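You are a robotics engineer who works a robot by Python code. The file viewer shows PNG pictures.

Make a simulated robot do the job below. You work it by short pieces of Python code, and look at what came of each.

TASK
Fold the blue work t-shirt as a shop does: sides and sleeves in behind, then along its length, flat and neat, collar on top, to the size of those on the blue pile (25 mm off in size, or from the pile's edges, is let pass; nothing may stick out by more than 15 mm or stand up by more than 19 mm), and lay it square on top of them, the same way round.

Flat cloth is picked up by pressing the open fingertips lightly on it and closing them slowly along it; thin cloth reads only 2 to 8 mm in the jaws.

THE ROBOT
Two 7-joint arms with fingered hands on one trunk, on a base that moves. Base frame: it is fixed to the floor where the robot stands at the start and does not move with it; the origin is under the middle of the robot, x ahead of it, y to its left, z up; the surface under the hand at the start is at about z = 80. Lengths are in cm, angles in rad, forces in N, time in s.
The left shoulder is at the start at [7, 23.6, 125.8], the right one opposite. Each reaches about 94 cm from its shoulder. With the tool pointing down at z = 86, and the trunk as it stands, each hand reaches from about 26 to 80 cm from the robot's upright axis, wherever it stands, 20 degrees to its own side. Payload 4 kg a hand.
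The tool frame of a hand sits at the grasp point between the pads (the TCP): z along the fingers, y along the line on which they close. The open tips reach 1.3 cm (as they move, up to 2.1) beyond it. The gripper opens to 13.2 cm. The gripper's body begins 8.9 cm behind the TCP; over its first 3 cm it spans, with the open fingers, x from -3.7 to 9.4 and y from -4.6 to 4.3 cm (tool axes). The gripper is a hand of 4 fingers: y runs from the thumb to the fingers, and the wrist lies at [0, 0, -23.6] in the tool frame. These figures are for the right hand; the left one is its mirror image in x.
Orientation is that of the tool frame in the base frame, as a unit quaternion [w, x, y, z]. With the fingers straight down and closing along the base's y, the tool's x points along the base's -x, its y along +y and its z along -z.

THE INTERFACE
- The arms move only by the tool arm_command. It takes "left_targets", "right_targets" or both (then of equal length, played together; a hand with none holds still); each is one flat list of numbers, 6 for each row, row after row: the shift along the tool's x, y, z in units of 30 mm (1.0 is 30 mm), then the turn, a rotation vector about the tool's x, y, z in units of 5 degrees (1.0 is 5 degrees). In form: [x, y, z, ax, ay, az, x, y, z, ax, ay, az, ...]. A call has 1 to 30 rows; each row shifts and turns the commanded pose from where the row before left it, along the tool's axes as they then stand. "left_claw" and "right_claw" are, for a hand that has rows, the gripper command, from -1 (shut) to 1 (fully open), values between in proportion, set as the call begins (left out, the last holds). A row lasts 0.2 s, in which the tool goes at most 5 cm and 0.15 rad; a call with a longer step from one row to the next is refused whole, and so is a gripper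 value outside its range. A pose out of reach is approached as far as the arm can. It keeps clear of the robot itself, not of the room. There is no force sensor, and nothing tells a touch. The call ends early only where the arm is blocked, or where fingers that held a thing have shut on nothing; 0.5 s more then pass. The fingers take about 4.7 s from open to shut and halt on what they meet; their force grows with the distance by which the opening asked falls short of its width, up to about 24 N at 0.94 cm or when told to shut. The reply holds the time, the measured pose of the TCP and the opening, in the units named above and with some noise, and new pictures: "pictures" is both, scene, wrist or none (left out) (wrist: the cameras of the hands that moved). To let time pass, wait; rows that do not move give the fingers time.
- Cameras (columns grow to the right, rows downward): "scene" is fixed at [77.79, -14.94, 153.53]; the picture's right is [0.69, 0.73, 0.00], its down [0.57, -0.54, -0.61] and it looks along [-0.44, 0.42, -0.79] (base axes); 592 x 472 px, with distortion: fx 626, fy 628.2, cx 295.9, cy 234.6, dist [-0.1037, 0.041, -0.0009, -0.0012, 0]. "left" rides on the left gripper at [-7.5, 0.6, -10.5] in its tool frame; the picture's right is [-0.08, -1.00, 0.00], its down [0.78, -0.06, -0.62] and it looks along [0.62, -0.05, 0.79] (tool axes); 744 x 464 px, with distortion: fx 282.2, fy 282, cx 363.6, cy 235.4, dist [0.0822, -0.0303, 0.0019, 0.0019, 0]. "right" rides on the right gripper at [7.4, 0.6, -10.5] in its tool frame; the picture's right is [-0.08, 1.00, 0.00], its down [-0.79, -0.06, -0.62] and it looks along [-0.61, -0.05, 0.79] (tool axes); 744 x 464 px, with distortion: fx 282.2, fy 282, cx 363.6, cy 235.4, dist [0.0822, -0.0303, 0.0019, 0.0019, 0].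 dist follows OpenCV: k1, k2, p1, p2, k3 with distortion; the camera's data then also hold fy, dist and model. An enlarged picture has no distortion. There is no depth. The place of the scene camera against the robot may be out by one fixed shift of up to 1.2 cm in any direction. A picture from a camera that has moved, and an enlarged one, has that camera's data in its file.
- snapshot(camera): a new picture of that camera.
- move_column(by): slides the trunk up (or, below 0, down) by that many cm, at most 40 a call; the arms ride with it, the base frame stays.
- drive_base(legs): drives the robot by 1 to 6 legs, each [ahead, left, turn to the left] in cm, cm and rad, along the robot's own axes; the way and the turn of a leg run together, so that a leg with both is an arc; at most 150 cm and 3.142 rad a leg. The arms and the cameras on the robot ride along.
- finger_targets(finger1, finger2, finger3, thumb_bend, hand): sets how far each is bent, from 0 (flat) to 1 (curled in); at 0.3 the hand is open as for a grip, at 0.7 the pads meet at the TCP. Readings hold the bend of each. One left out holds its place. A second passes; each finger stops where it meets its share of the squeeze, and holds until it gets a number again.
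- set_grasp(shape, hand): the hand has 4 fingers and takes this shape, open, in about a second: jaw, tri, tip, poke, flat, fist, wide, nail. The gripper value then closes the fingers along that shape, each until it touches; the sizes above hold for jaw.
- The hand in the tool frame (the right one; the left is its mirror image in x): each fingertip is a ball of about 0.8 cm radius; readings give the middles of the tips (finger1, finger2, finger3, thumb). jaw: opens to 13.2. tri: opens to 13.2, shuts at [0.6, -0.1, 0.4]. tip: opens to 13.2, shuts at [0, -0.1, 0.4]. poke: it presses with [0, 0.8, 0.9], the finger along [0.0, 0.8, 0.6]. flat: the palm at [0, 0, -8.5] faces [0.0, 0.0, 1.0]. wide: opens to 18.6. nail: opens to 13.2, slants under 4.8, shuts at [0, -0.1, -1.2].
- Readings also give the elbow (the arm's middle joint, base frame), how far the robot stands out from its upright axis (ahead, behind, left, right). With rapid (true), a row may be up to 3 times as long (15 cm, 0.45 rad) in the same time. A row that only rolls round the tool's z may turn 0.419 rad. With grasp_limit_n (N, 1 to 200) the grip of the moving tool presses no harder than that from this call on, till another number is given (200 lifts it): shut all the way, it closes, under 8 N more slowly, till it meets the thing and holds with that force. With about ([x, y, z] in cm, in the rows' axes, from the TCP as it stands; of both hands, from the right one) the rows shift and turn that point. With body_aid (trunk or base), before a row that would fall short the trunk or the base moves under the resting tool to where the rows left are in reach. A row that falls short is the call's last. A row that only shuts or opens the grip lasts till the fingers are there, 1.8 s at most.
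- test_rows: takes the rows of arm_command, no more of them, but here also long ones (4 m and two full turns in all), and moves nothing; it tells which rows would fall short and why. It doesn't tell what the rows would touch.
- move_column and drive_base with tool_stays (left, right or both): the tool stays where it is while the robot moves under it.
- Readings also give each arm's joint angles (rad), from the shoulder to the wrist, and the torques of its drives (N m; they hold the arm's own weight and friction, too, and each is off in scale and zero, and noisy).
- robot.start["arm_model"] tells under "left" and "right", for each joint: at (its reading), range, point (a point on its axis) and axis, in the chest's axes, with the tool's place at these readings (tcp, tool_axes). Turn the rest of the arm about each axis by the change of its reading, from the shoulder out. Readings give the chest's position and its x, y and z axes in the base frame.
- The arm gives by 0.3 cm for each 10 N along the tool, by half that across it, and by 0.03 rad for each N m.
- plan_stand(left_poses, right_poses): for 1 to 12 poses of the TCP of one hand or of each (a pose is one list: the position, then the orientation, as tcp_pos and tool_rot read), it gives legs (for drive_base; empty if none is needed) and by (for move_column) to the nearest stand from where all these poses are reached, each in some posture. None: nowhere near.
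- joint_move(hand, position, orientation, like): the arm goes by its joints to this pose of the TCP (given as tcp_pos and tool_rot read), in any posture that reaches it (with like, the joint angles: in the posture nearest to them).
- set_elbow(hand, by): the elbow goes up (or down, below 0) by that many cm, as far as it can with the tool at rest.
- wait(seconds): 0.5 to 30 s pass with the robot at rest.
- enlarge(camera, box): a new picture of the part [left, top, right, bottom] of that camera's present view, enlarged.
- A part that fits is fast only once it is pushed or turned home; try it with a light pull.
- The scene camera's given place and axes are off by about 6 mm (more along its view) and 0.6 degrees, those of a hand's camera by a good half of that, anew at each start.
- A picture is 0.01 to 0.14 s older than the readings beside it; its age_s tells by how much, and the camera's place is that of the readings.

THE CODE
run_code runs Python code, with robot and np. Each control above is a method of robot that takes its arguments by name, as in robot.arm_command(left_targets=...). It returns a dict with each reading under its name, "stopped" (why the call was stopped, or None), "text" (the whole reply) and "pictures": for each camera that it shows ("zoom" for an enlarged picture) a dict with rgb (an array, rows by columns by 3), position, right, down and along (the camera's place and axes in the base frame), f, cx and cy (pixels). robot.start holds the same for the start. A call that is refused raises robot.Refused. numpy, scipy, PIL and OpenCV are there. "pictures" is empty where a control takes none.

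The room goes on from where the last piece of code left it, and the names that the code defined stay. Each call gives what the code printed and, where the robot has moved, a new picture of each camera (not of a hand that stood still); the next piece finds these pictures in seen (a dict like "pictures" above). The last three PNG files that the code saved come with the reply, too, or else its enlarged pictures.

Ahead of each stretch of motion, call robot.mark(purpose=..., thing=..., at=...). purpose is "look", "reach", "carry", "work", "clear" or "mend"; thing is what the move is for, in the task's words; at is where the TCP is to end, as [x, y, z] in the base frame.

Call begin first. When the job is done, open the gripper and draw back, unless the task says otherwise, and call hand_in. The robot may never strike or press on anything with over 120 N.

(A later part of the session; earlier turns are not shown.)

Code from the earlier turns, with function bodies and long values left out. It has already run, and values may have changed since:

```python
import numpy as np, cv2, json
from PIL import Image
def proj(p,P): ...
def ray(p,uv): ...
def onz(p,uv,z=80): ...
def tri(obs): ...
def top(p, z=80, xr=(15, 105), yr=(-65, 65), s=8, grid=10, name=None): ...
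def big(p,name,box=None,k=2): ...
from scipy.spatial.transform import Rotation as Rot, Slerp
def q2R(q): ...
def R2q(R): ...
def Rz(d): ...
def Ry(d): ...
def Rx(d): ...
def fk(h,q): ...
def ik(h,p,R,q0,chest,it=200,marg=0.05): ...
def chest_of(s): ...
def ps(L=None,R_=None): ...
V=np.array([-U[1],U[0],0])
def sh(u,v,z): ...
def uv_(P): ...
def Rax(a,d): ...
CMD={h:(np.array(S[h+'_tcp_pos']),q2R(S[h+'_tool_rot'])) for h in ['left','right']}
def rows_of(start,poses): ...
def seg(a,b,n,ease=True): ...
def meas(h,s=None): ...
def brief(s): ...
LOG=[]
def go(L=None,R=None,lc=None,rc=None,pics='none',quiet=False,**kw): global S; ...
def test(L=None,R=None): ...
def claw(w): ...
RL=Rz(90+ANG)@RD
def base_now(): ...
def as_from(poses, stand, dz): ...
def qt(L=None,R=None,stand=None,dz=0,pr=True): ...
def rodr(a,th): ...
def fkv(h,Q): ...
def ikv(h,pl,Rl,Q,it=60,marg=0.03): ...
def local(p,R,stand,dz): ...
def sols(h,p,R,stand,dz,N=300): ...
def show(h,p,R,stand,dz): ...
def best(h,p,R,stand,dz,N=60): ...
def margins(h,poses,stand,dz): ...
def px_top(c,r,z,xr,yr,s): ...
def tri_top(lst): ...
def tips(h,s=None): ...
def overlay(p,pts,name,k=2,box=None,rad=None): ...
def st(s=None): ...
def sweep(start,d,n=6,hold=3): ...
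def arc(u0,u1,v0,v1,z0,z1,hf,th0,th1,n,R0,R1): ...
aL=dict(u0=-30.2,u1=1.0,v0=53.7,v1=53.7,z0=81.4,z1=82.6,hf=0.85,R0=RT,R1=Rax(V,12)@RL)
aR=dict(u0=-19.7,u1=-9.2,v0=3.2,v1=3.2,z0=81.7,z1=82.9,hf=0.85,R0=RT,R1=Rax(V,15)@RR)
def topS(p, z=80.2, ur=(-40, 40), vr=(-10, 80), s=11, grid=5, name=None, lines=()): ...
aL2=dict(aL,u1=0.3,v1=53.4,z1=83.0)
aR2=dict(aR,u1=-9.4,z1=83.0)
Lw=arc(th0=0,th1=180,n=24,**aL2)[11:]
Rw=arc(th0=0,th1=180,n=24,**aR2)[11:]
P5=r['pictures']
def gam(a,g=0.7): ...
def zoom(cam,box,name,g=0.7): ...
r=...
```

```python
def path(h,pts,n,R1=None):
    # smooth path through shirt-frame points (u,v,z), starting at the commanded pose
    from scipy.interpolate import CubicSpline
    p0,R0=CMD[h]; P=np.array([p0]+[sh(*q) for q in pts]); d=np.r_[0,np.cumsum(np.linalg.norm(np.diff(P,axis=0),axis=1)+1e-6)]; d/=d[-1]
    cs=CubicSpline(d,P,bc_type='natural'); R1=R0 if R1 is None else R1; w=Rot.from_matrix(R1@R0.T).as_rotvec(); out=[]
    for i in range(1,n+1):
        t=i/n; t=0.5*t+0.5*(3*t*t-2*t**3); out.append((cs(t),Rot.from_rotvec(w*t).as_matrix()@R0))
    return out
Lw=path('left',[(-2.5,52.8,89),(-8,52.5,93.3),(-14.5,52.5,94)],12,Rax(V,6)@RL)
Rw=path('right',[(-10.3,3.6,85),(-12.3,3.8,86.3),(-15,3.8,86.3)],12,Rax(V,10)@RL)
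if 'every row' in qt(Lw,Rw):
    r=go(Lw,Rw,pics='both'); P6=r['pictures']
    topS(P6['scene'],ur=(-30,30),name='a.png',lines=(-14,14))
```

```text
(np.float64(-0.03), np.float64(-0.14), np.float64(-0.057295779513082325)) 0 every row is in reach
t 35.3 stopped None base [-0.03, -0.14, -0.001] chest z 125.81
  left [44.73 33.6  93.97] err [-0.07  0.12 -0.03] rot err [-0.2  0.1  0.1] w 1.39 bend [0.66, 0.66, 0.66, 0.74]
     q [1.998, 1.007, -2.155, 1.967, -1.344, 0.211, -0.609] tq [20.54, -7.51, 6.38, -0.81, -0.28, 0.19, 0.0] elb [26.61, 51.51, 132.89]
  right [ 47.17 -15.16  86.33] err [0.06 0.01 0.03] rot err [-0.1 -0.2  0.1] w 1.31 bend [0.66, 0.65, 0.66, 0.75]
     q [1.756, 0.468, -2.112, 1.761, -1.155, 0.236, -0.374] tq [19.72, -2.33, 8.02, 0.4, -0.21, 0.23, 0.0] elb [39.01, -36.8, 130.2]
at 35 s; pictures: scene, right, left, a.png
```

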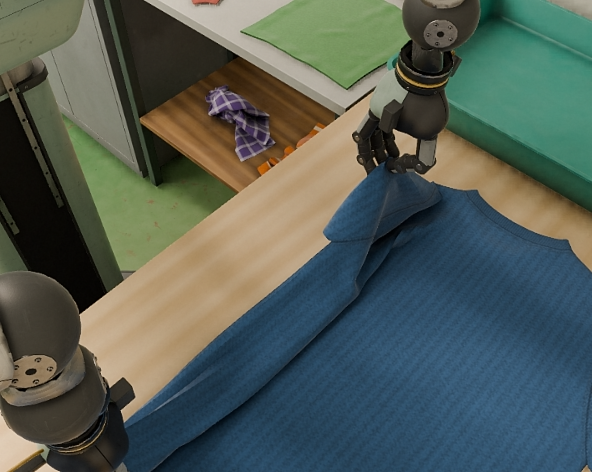

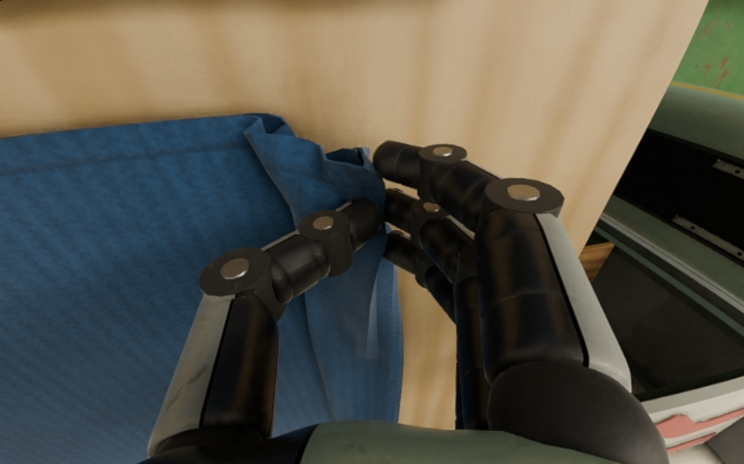

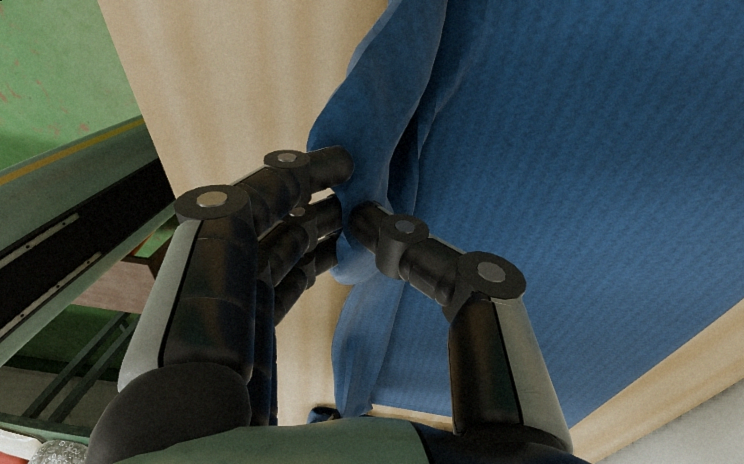

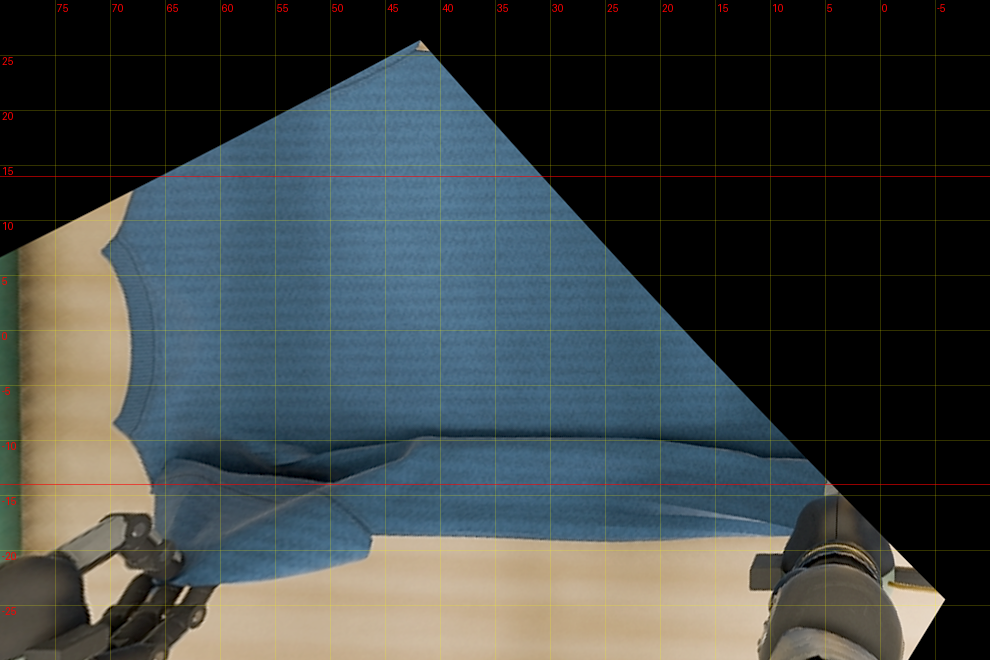

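```python
Lw=path('left',[(-20,53,93.5),(-25.3,53.3,90)],9,RL)
Rw=path('right',[(-17,3.5,86.3),(-18.8,3.2,85)],9,RL)
if 'every row' in qt(Lw,Rw):
    r=go(Lw,Rw,pics='both'); P7=r['pictures']
    topS(P7['scene'],ur=(-35,25),name='a.png',lines=(-14,14))
```

```text
(np.float64(-0.03), np.float64(-0.14), np.float64(-0.057295779513082325)) 0 every row is in reach
t 39.0 stopped None base [-0.03, -0.14, -0.001] chest z 125.88
  left [33.96 33.65 90.04] err [-0.01 -0.01  0.04] rot err [0.1 0.4 0.1] w 1.39 bend [0.66, 0.66, 0.66, 0.74]
     q [1.981, 1.286, -2.218, 2.384, -1.318, -0.101, -0.466] tq [13.4, -7.79, 5.41, 1.12, -0.1, 0.09, 0.04] elb [18.91, 56.19, 128.99]
  right [ 43.4  -15.97  85.03] err [0.05 0.02 0.03] rot err [-0.1 -0.1  0.2] w 1.31 bend [0.66, 0.65, 0.66, 0.75]
     q [1.745, 0.579, -2.124, 2.046, -1.098, -0.077, -0.222] tq [17.93, -2.5, 7.8, 1.44, -0.02, 0.0, 0.06] elb [37.38, -40.29, 129.6]
at 39 s; pictures: scene, right, left, a.png
```

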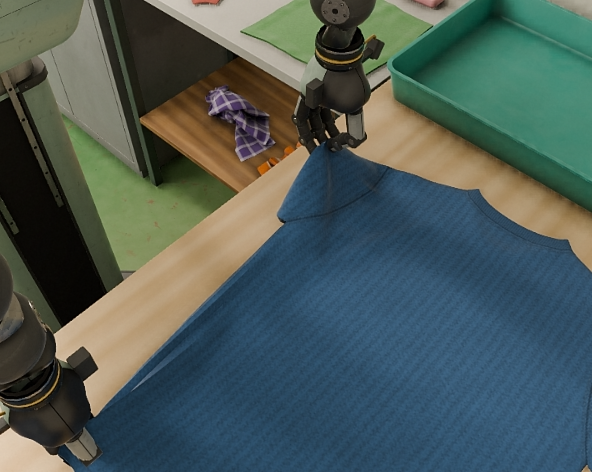

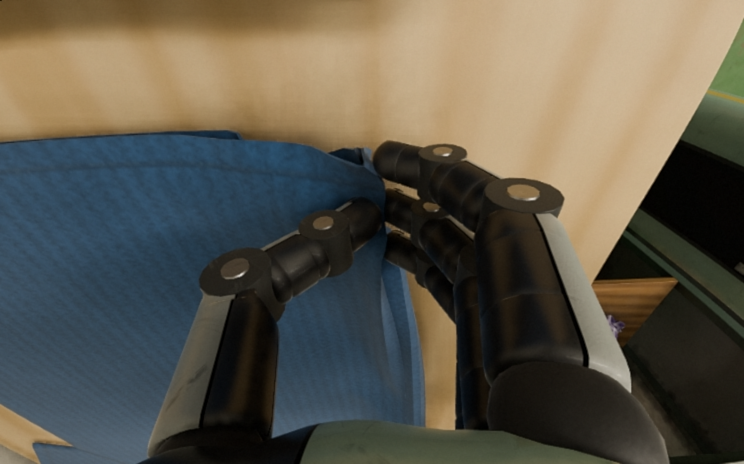

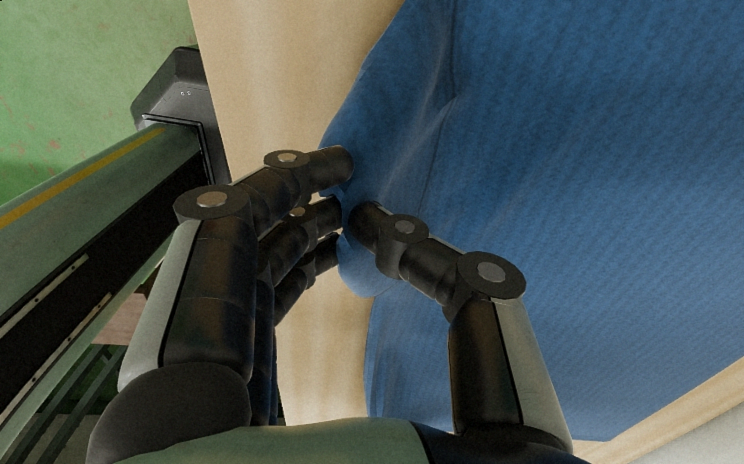

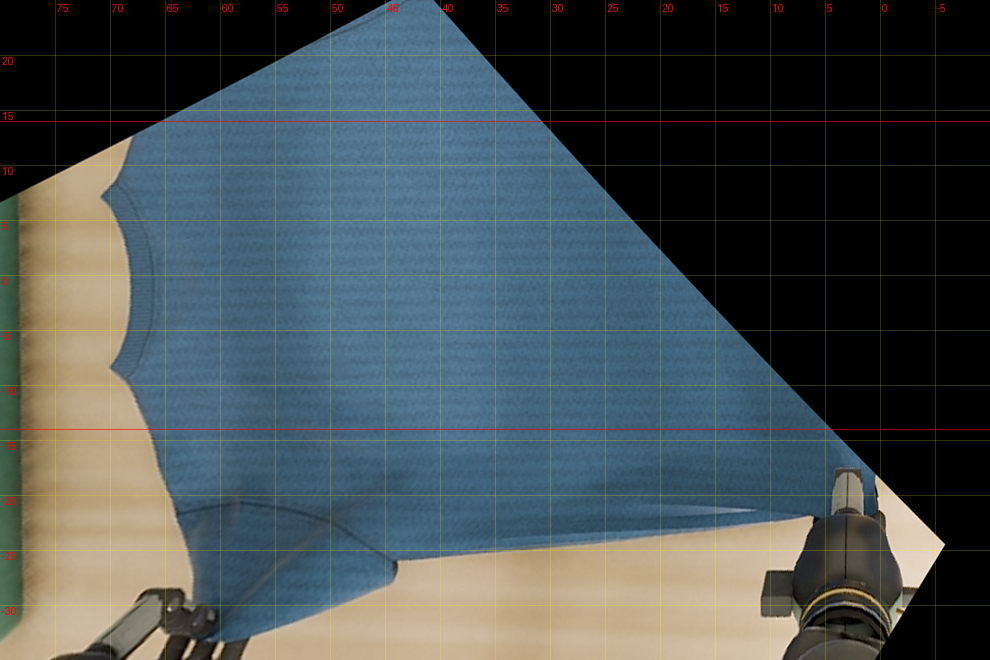

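```python
z=zoom('right',[130,90,450,290],'a.png'); z=zoom('left',[280,0,520,330],'b.png'); z=zoom('scene',[250,120,480,300],'c.png')
print(uv_(onz(P7['right'],[(237,132)],80.3)))
```

```text
[[-12.36   0.28]]
at 39 s; pictures: a.png, b.png, c.png
```

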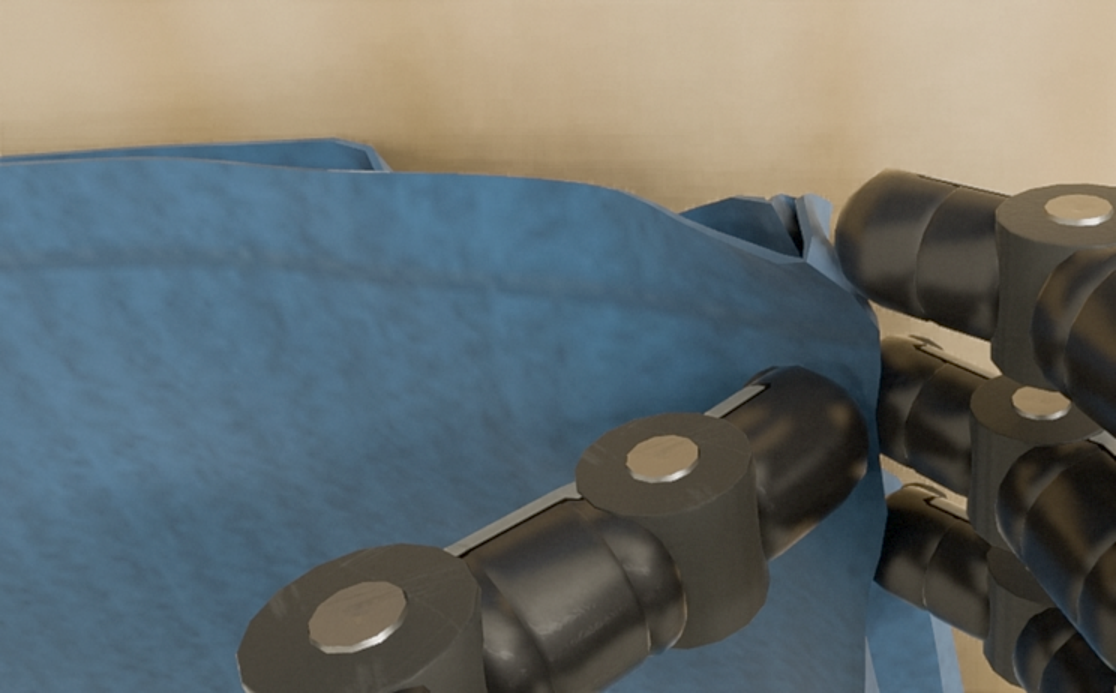

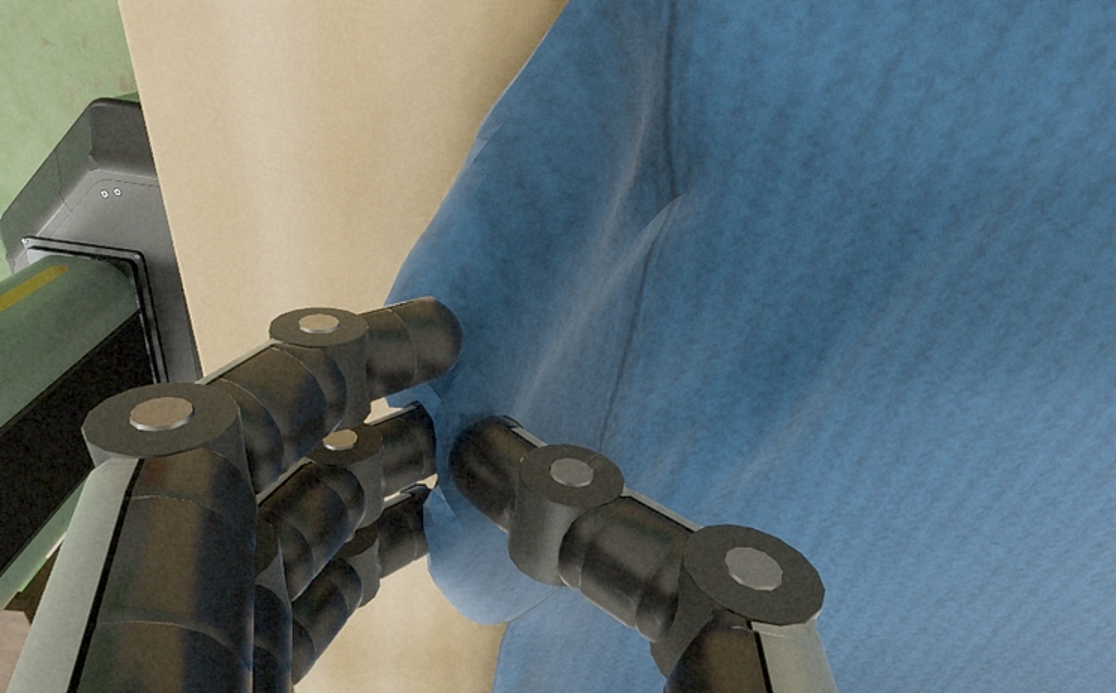

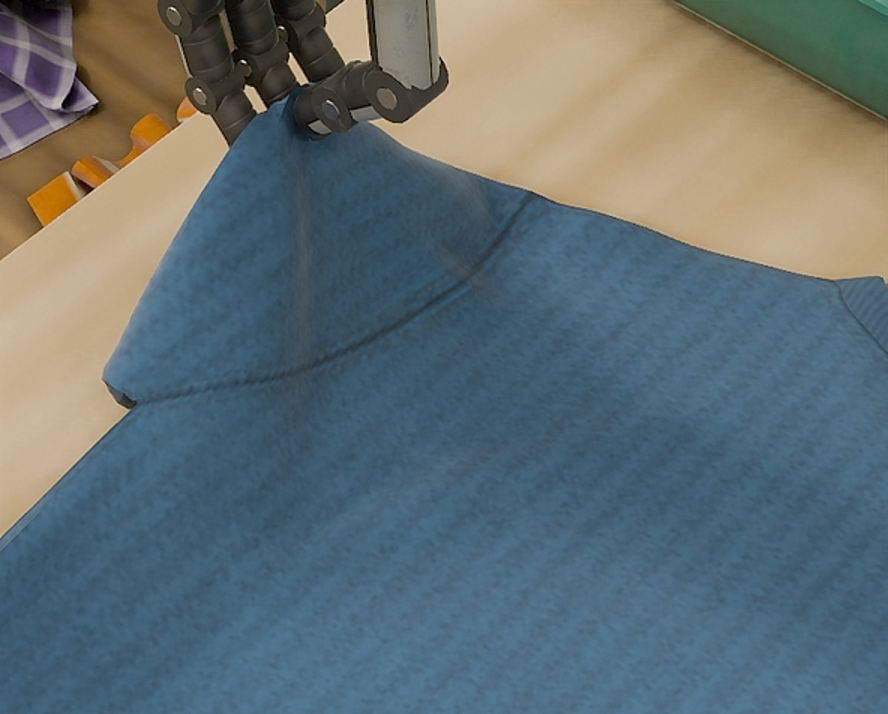

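```python
z=zoom('scene',[30,370,160,472],'a.png'); z=zoom('right',[190,110,290,172],'b.png'); z=zoom('right',[340,230,480,430],'c.png')
```

```text
at 39 s; pictures: a.png, b.png, c.png
```

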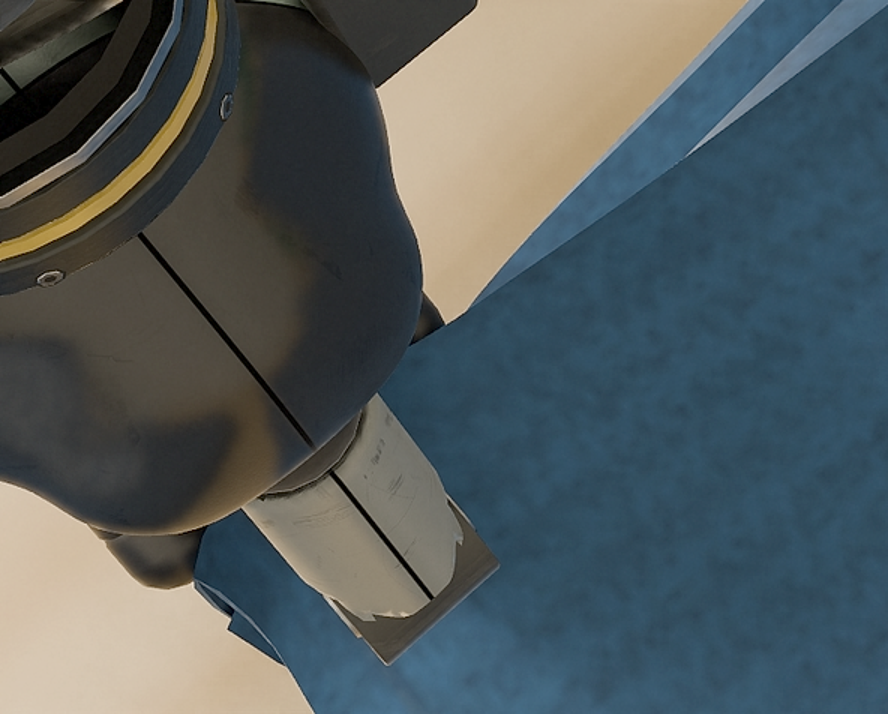

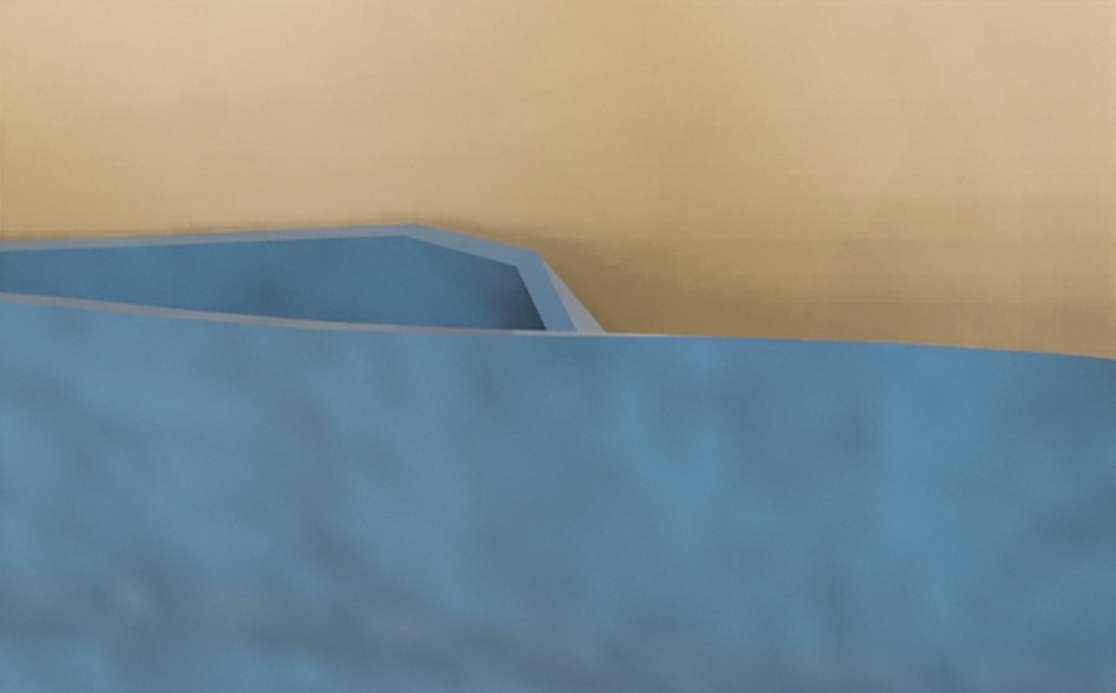

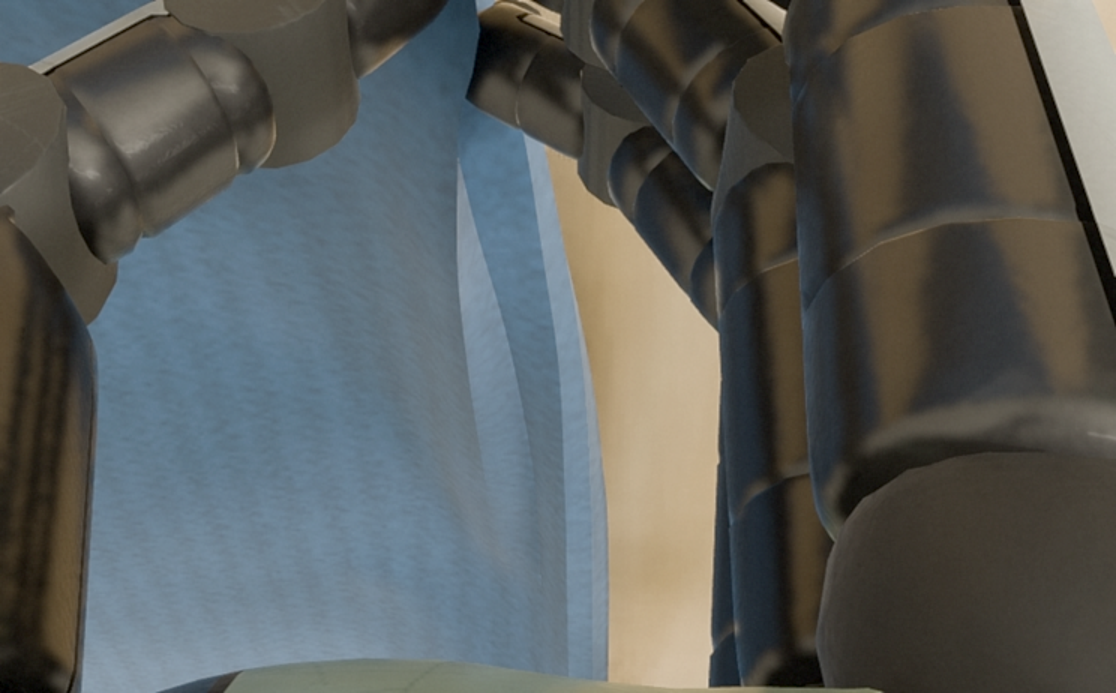

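```python
Rw=path('right',[(-19.3,3.2,86.8),(-19.3,3.2,88.3)],6,RL)
r=go(None,Rw,pics='both'); P8=r['pictures']
z=zoom('right',[130,60,450,260],'a.png'); z=zoom('scene',[0,330,200,472],'b.png')
```

```text
t 40.8 stopped None base [-0.03, -0.14, -0.001] chest z 125.88
  left [33.97 33.66 90.04] err [-0.    0.    0.04] rot err [-0.   0.3  0.1] w 1.39 bend [0.66, 0.66, 0.66, 0.74]
     q [1.981, 1.288, -2.218, 2.382, -1.318, -0.101, -0.466] tq [14.44, -7.6, 5.58, 1.51, -0.19, 0.05, 0.06] elb [18.91, 56.19, 128.99]
  right [ 42.89 -15.98  88.35] err [0.04 0.04 0.05] rot err [-0.1 -0.2  0.1] w 1.31 bend [0.66, 0.65, 0.66, 0.75]
     q [1.808, 0.606, -2.086, 2.108, -1.148, -0.024, -0.182] tq [17.16, -2.18, 7.75, 1.38, -0.21, 0.11, 0.04] elb [36.61, -41.08, 131.52]
at 41 s; pictures: scene, right, a.png, b.png
```

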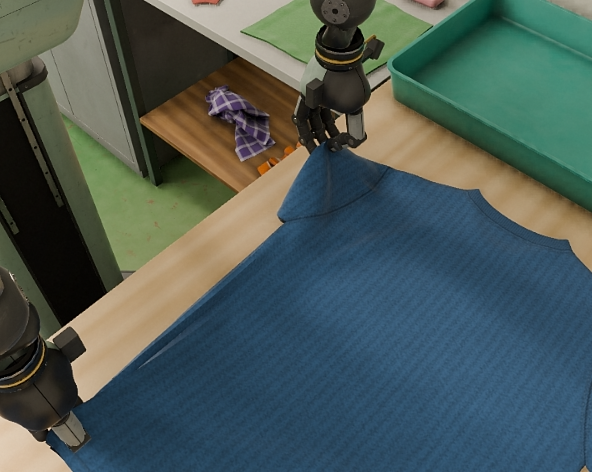

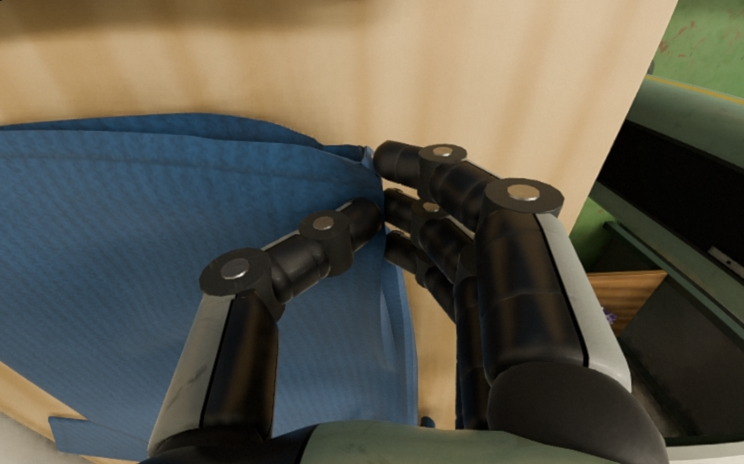

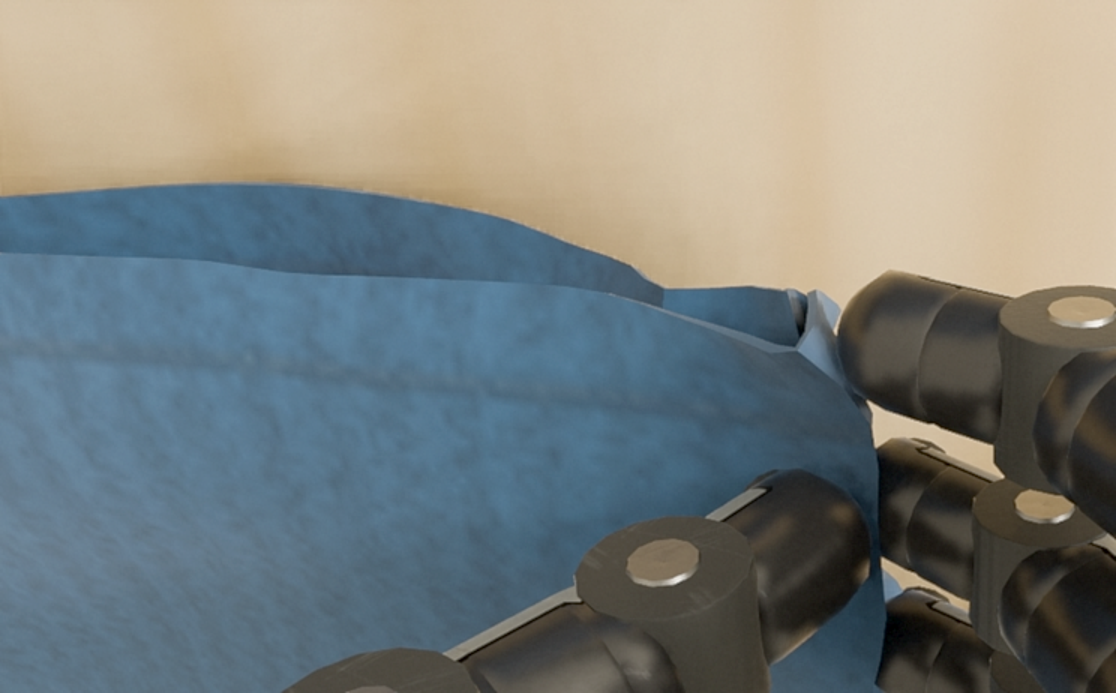

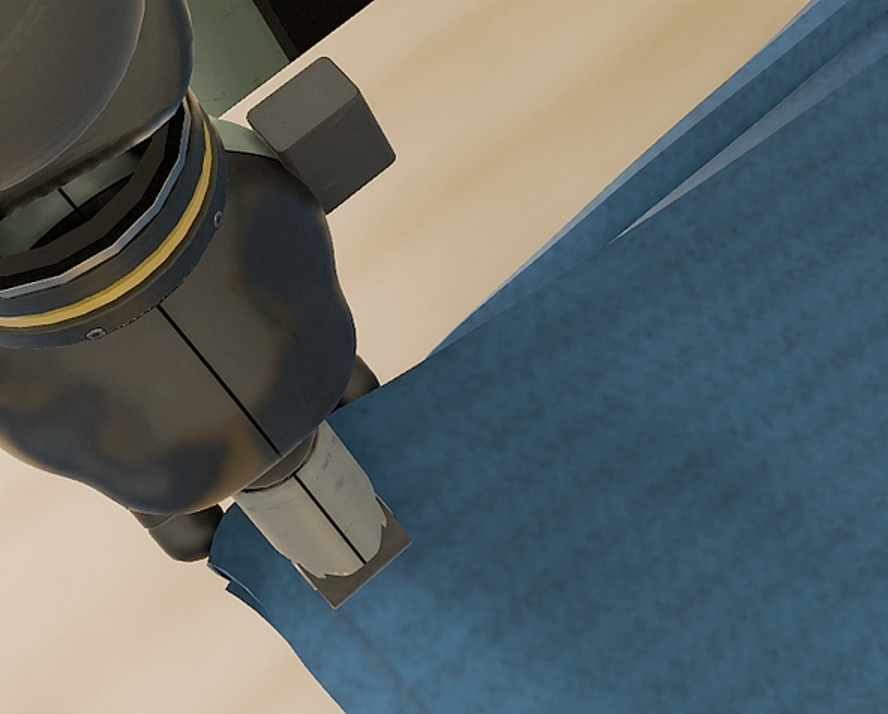

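```python
robot.mark(purpose='work',thing='fold the near side and sleeve of the blue work t-shirt in',at=[float(x) for x in sh(0,53,83)])
Lw=path('left',[(-25.3,53.2,87.8),(-20,53,87.8),(-13,52.8,87.8),(-5,52.8,86.5)],20,Rax(V,10)@RL)
Rw=path('right',[(-19.8,3.2,85.3),(-18,3.4,84.6),(-15.5,3.6,84.6),(-12.5,3.6,84.5)],20,Rax(V,14)@RL)
if 'every row' in qt(Lw,Rw):
    r=go(Lw,Rw,pics='both'); P9=r['pictures']
    topS(P9['scene'],ur=(-30,30),name='a.png',lines=(-14,14))
    z=zoom('right',[200,80,500,330],'b.png')
```

```text
(np.float64(-0.03), np.float64(-0.14), np.float64(-0.057295779513082325)) 0 every row is in reach
t 45.7 stopped None base [-0.03, -0.14, -0.001] chest z 125.72
  left [54.28 34.33 86.52] err [0.01 0.01 0.02] rot err [-0.  -0.1 -0. ] w 1.39 bend [0.66, 0.66, 0.66, 0.74]
     q [1.777, 0.707, -2.218, 1.417, -1.215, 0.346, -0.836] tq [29.12, -2.59, 5.55, -1.53, -0.34, 0.08, 0.05] elb [34.79, 44.18, 129.61]
  right [ 49.66 -15.2   84.51] err [0.05 0.03 0.01] rot err [ 0.4 -0.1  0.3] w 1.31 bend [0.66, 0.65, 0.66, 0.75]
     q [1.707, 0.391, -2.135, 1.555, -1.169, 0.347, -0.496] tq [21.22, -1.35, 7.89, 0.47, -0.18, 0.08, 0.08] elb [40.1, -34.3, 128.6]
at 46 s; pictures: scene, right, left, a.png, b.png
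```

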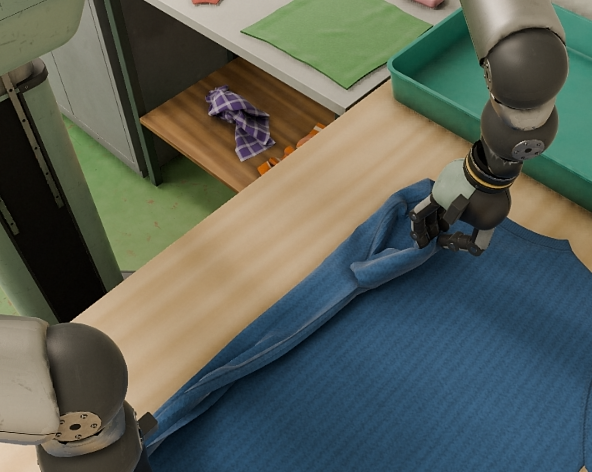

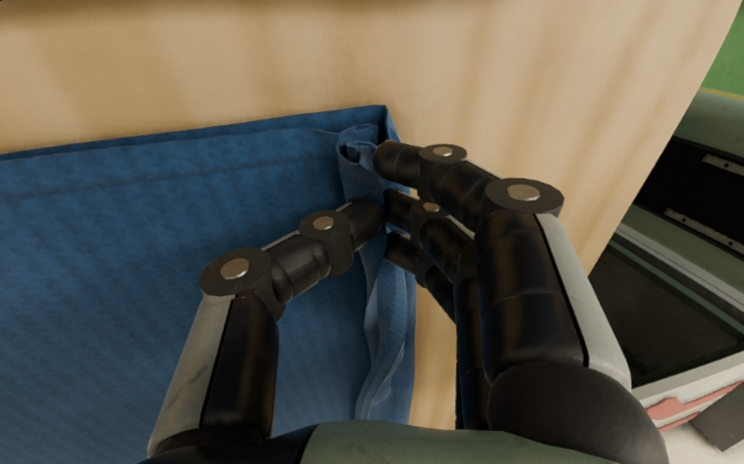

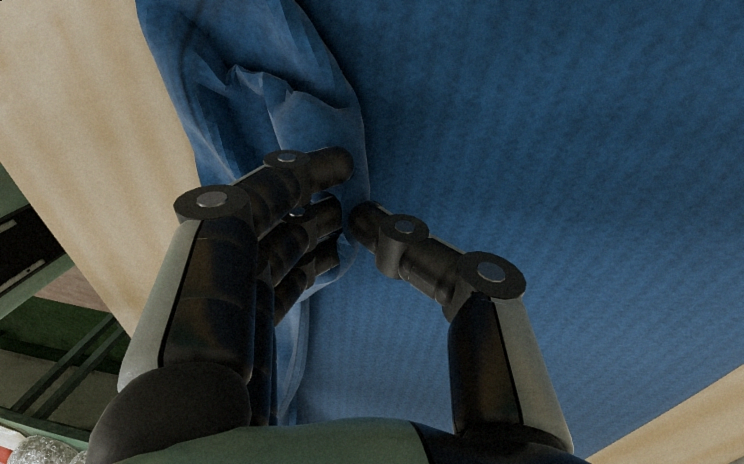

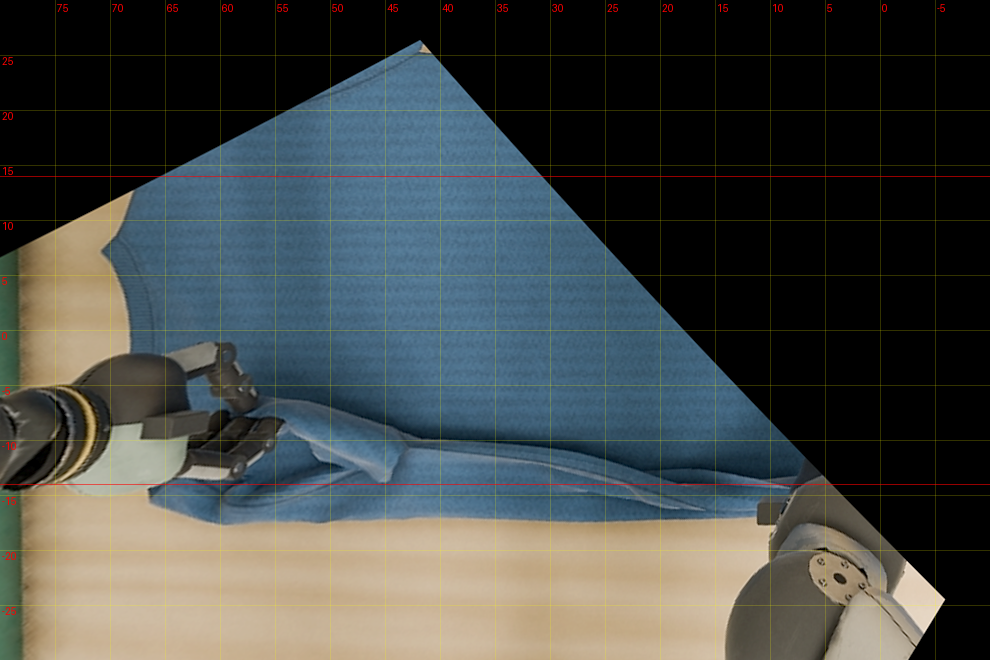

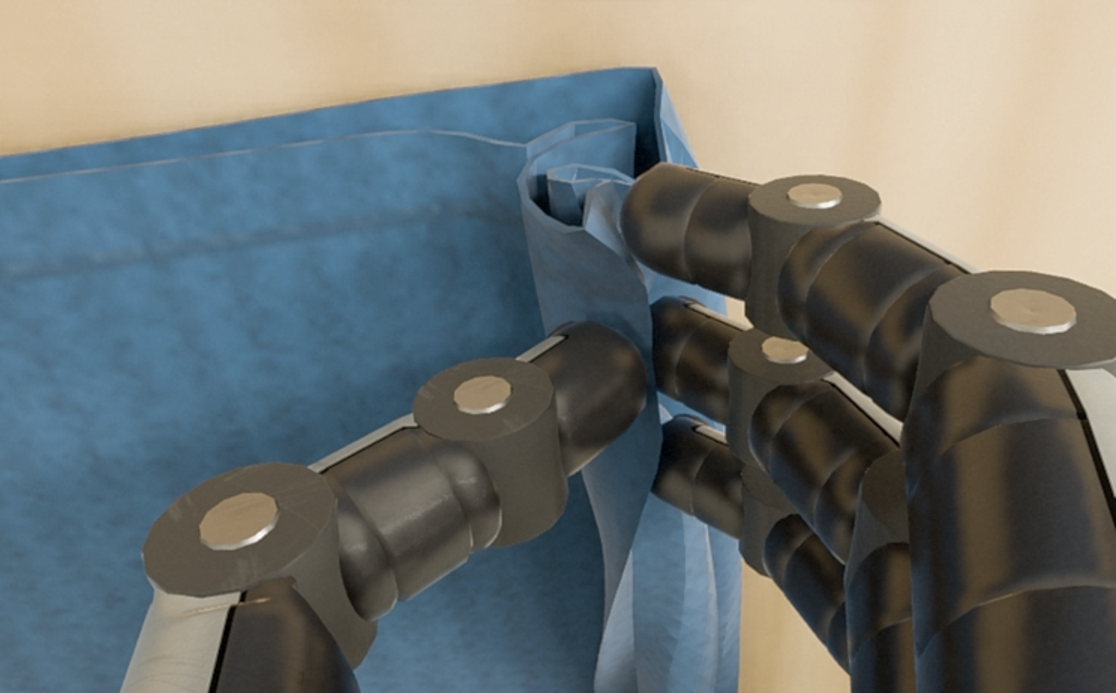

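```python
print(uv_(onz(P9['right'],[(386,105)],80.3)))
Lw=path('left',[(-0.3,53.0,84)],8,Rax(V,14)@RL)
Rw=path('right',[(-8.5,3.2,83.4)],8,Rax(V,22)@RL)
if 'every row' in qt(Lw,Rw):
    r=go(Lw,Rw,pics='both'); P10=r['pictures']
    topS(P10['scene'],ur=(-30,30),name='a.png',lines=(-14,14))
    z=zoom('right',[200,80,500,330],'b.png')
    topS(P10['right'],ur=(-25,15),vr=(-8,40),s=18,name='c.png',lines=(-14,14),z=80.5)
```

```text
[[-14.89  -0.09]]
(np.float64(-0.03), np.float64(-0.14), np.float64(-0.057295779513082325)) 0 every row is in reach
t 47.8 stopped None base [-0.03, -0.14, -0.001] chest z 125.72
  left [59.   34.74 83.99] err [ 0.05 -0.05 -0.01] rot err [-0.   0.1 -0.1] w 1.39 bend [0.66, 0.66, 0.66, 0.74]
     q [1.656, 0.468, -2.302, 0.969, -1.237, 0.572, -1.026] tq [32.92, -0.58, 3.75, -3.46, -0.59, 0.07, 0.11] elb [39.11, 37.1, 126.39]
  right [ 53.8  -15.36  83.43] err [0.17 0.03 0.03] rot err [ 0.  -0.1  0.2] w 1.31 bend [0.66, 0.65, 0.66, 0.75]
     q [1.644, 0.178, -2.248, 1.11, -1.253, 0.639, -0.745] tq [23.45, -1.78, 5.57, -1.18, -0.59, 0.28, 0.0] elb [41.7, -27.28, 126.31]
at 48 s; pictures: scene, right, left, a.png, b.png, c.png
```

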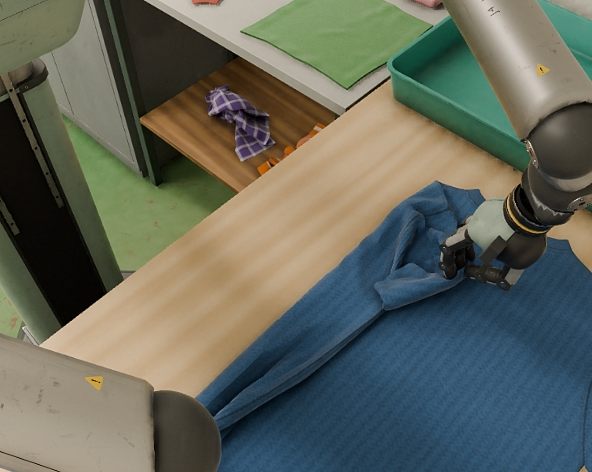

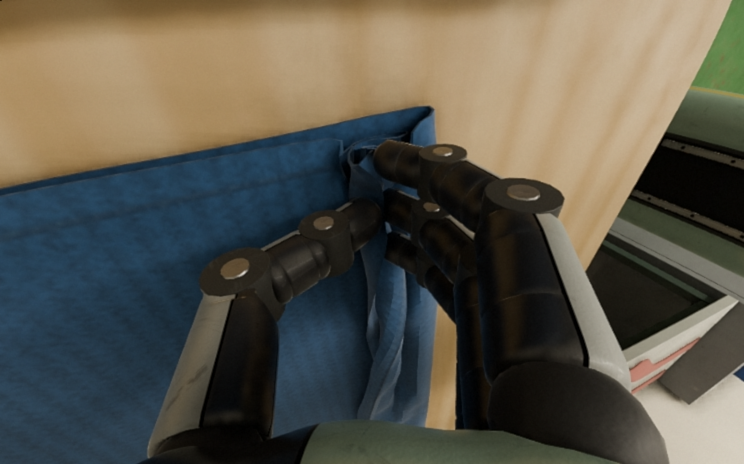

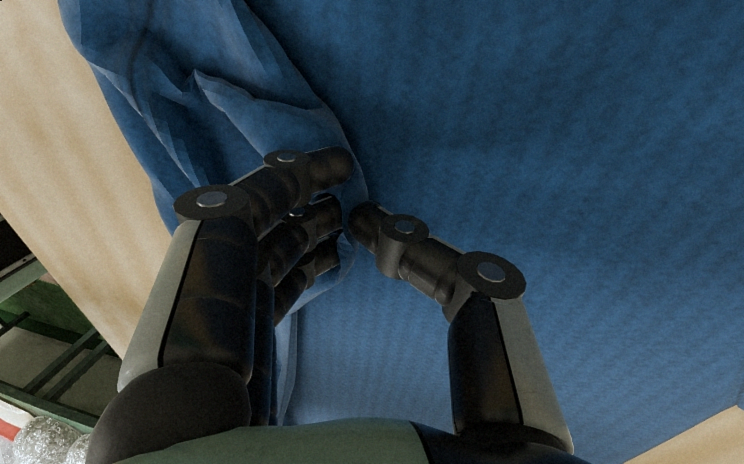

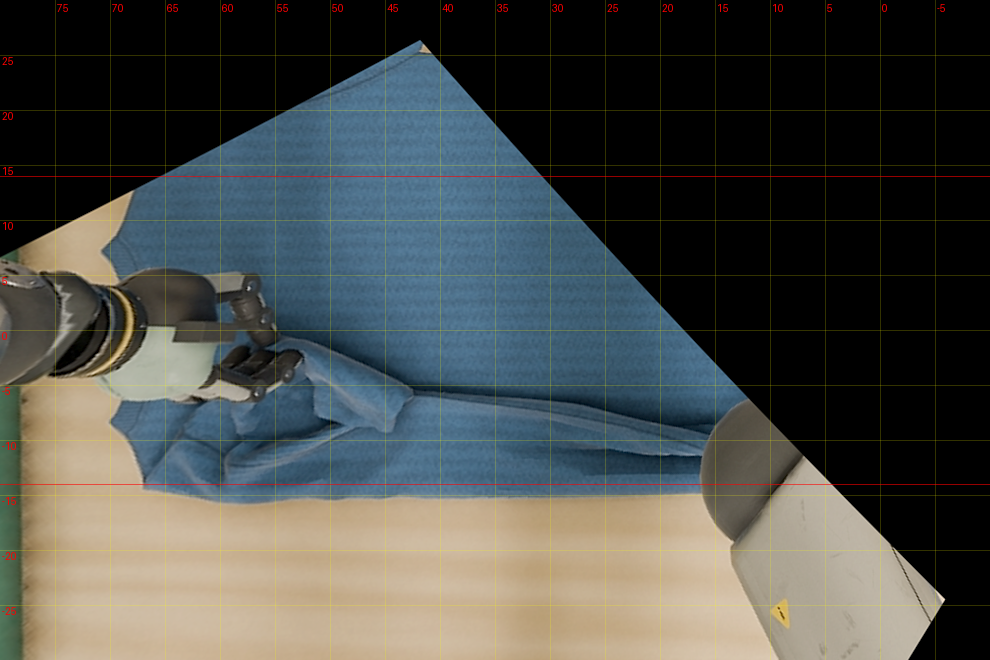

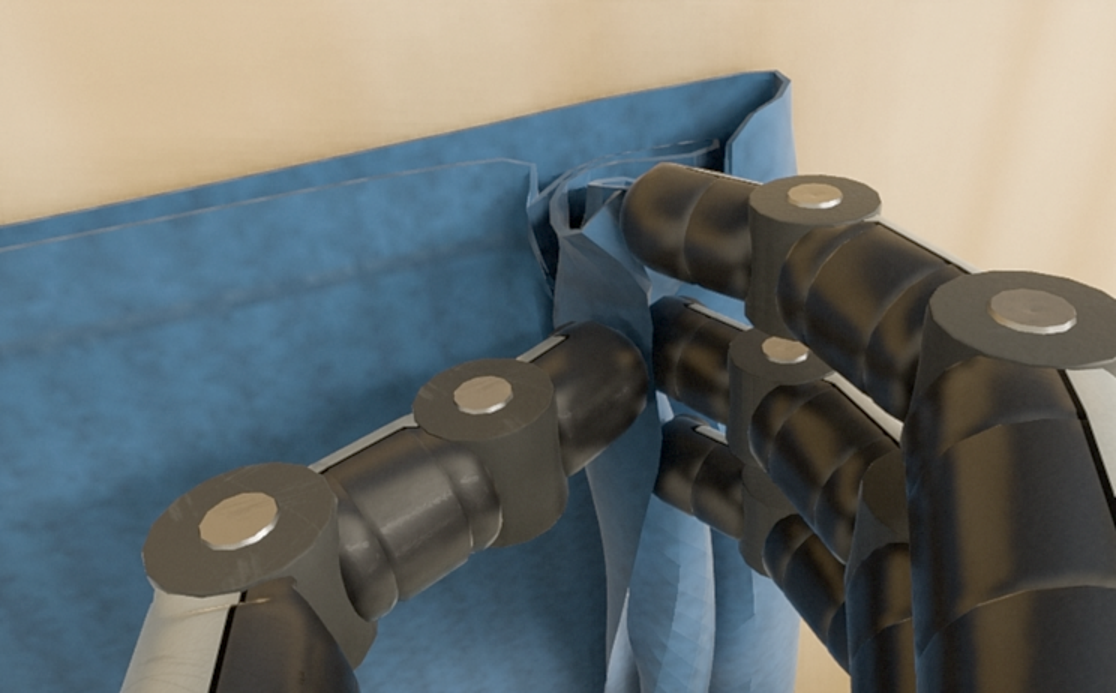

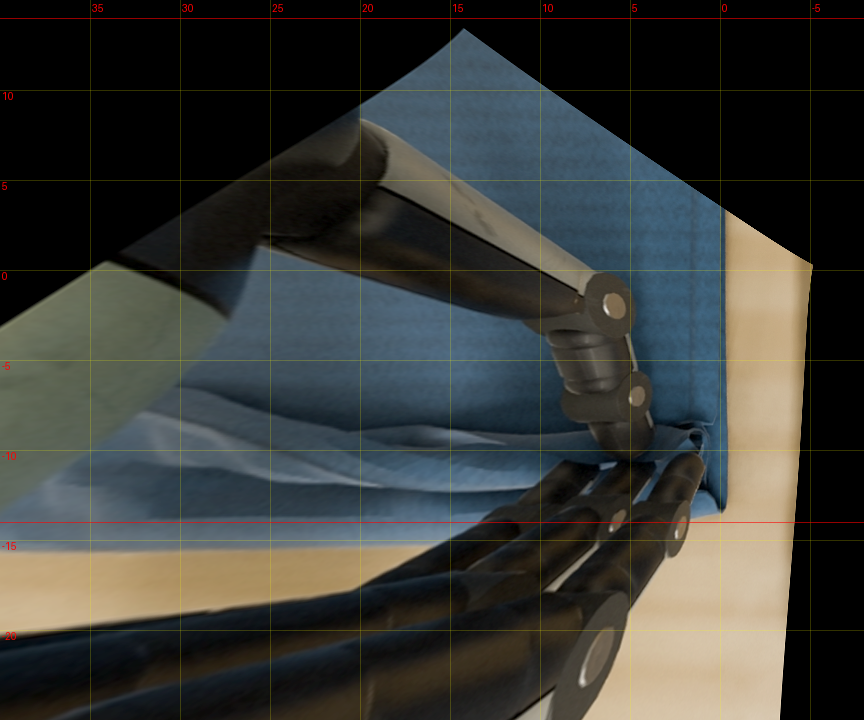

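```python
Lw=path('left',[(2.4,53.6,83.2)],5,Rax(V,10)@RL)
Rw=path('right',[(-7.9,3.0,83.0)],5,Rax(V,15)@RL)
r=go(Lw,Rw,pics='both',quiet=True); P11=r['pictures']
topS(P11['scene'],ur=(-30,30),name='a.png',lines=(-14,14))
# open with the outer fingers staying where they are
Lw=path('left',[(3.9,53.6,82.9)],7,RL)
Rw=path('right',[(-6.4,3.0,82.9)],7,RL)
r=go(Lw,Rw,lc=claw(4),rc=claw(4),pics='both'); P12=r['pictures']
z=zoom('right',[200,80,500,330],'b.png'); z=zoom('left',[120,20,480,330],'c.png')
```

```text
t 52.3 stopped None base [-0.03, -0.14, -0.001] chest z 125.77
  left [62.99 35.59 82.86] err [-0.12 -0.05 -0.04] rot err [-0.1  0.1 -0.1] w 3.98 bend [0.58, 0.58, 0.58, 0.58]
     q [1.628, 0.618, -2.138, 1.121, -1.098, 0.267, -0.96] tq [31.42, -0.93, 5.02, -2.57, -0.08, 0.05, 0.06] elb [36.92, 41.5, 125.8]
  right [ 55.86 -15.51  82.91] err [ 0.12 -0.04  0.01] rot err [0.2 0.  0.1] w 4.07 bend [0.58, 0.58, 0.58, 0.57]
     q [1.691, 0.417, -2.143, 1.548, -1.045, 0.119, -0.499] tq [20.89, -1.88, 7.91, 0.16, -0.01, 0.04, -0.01] elb [39.8, -35.21, 127.99]
at 52 s; pictures: scene, right, left, a.png, b.png, c.png
```

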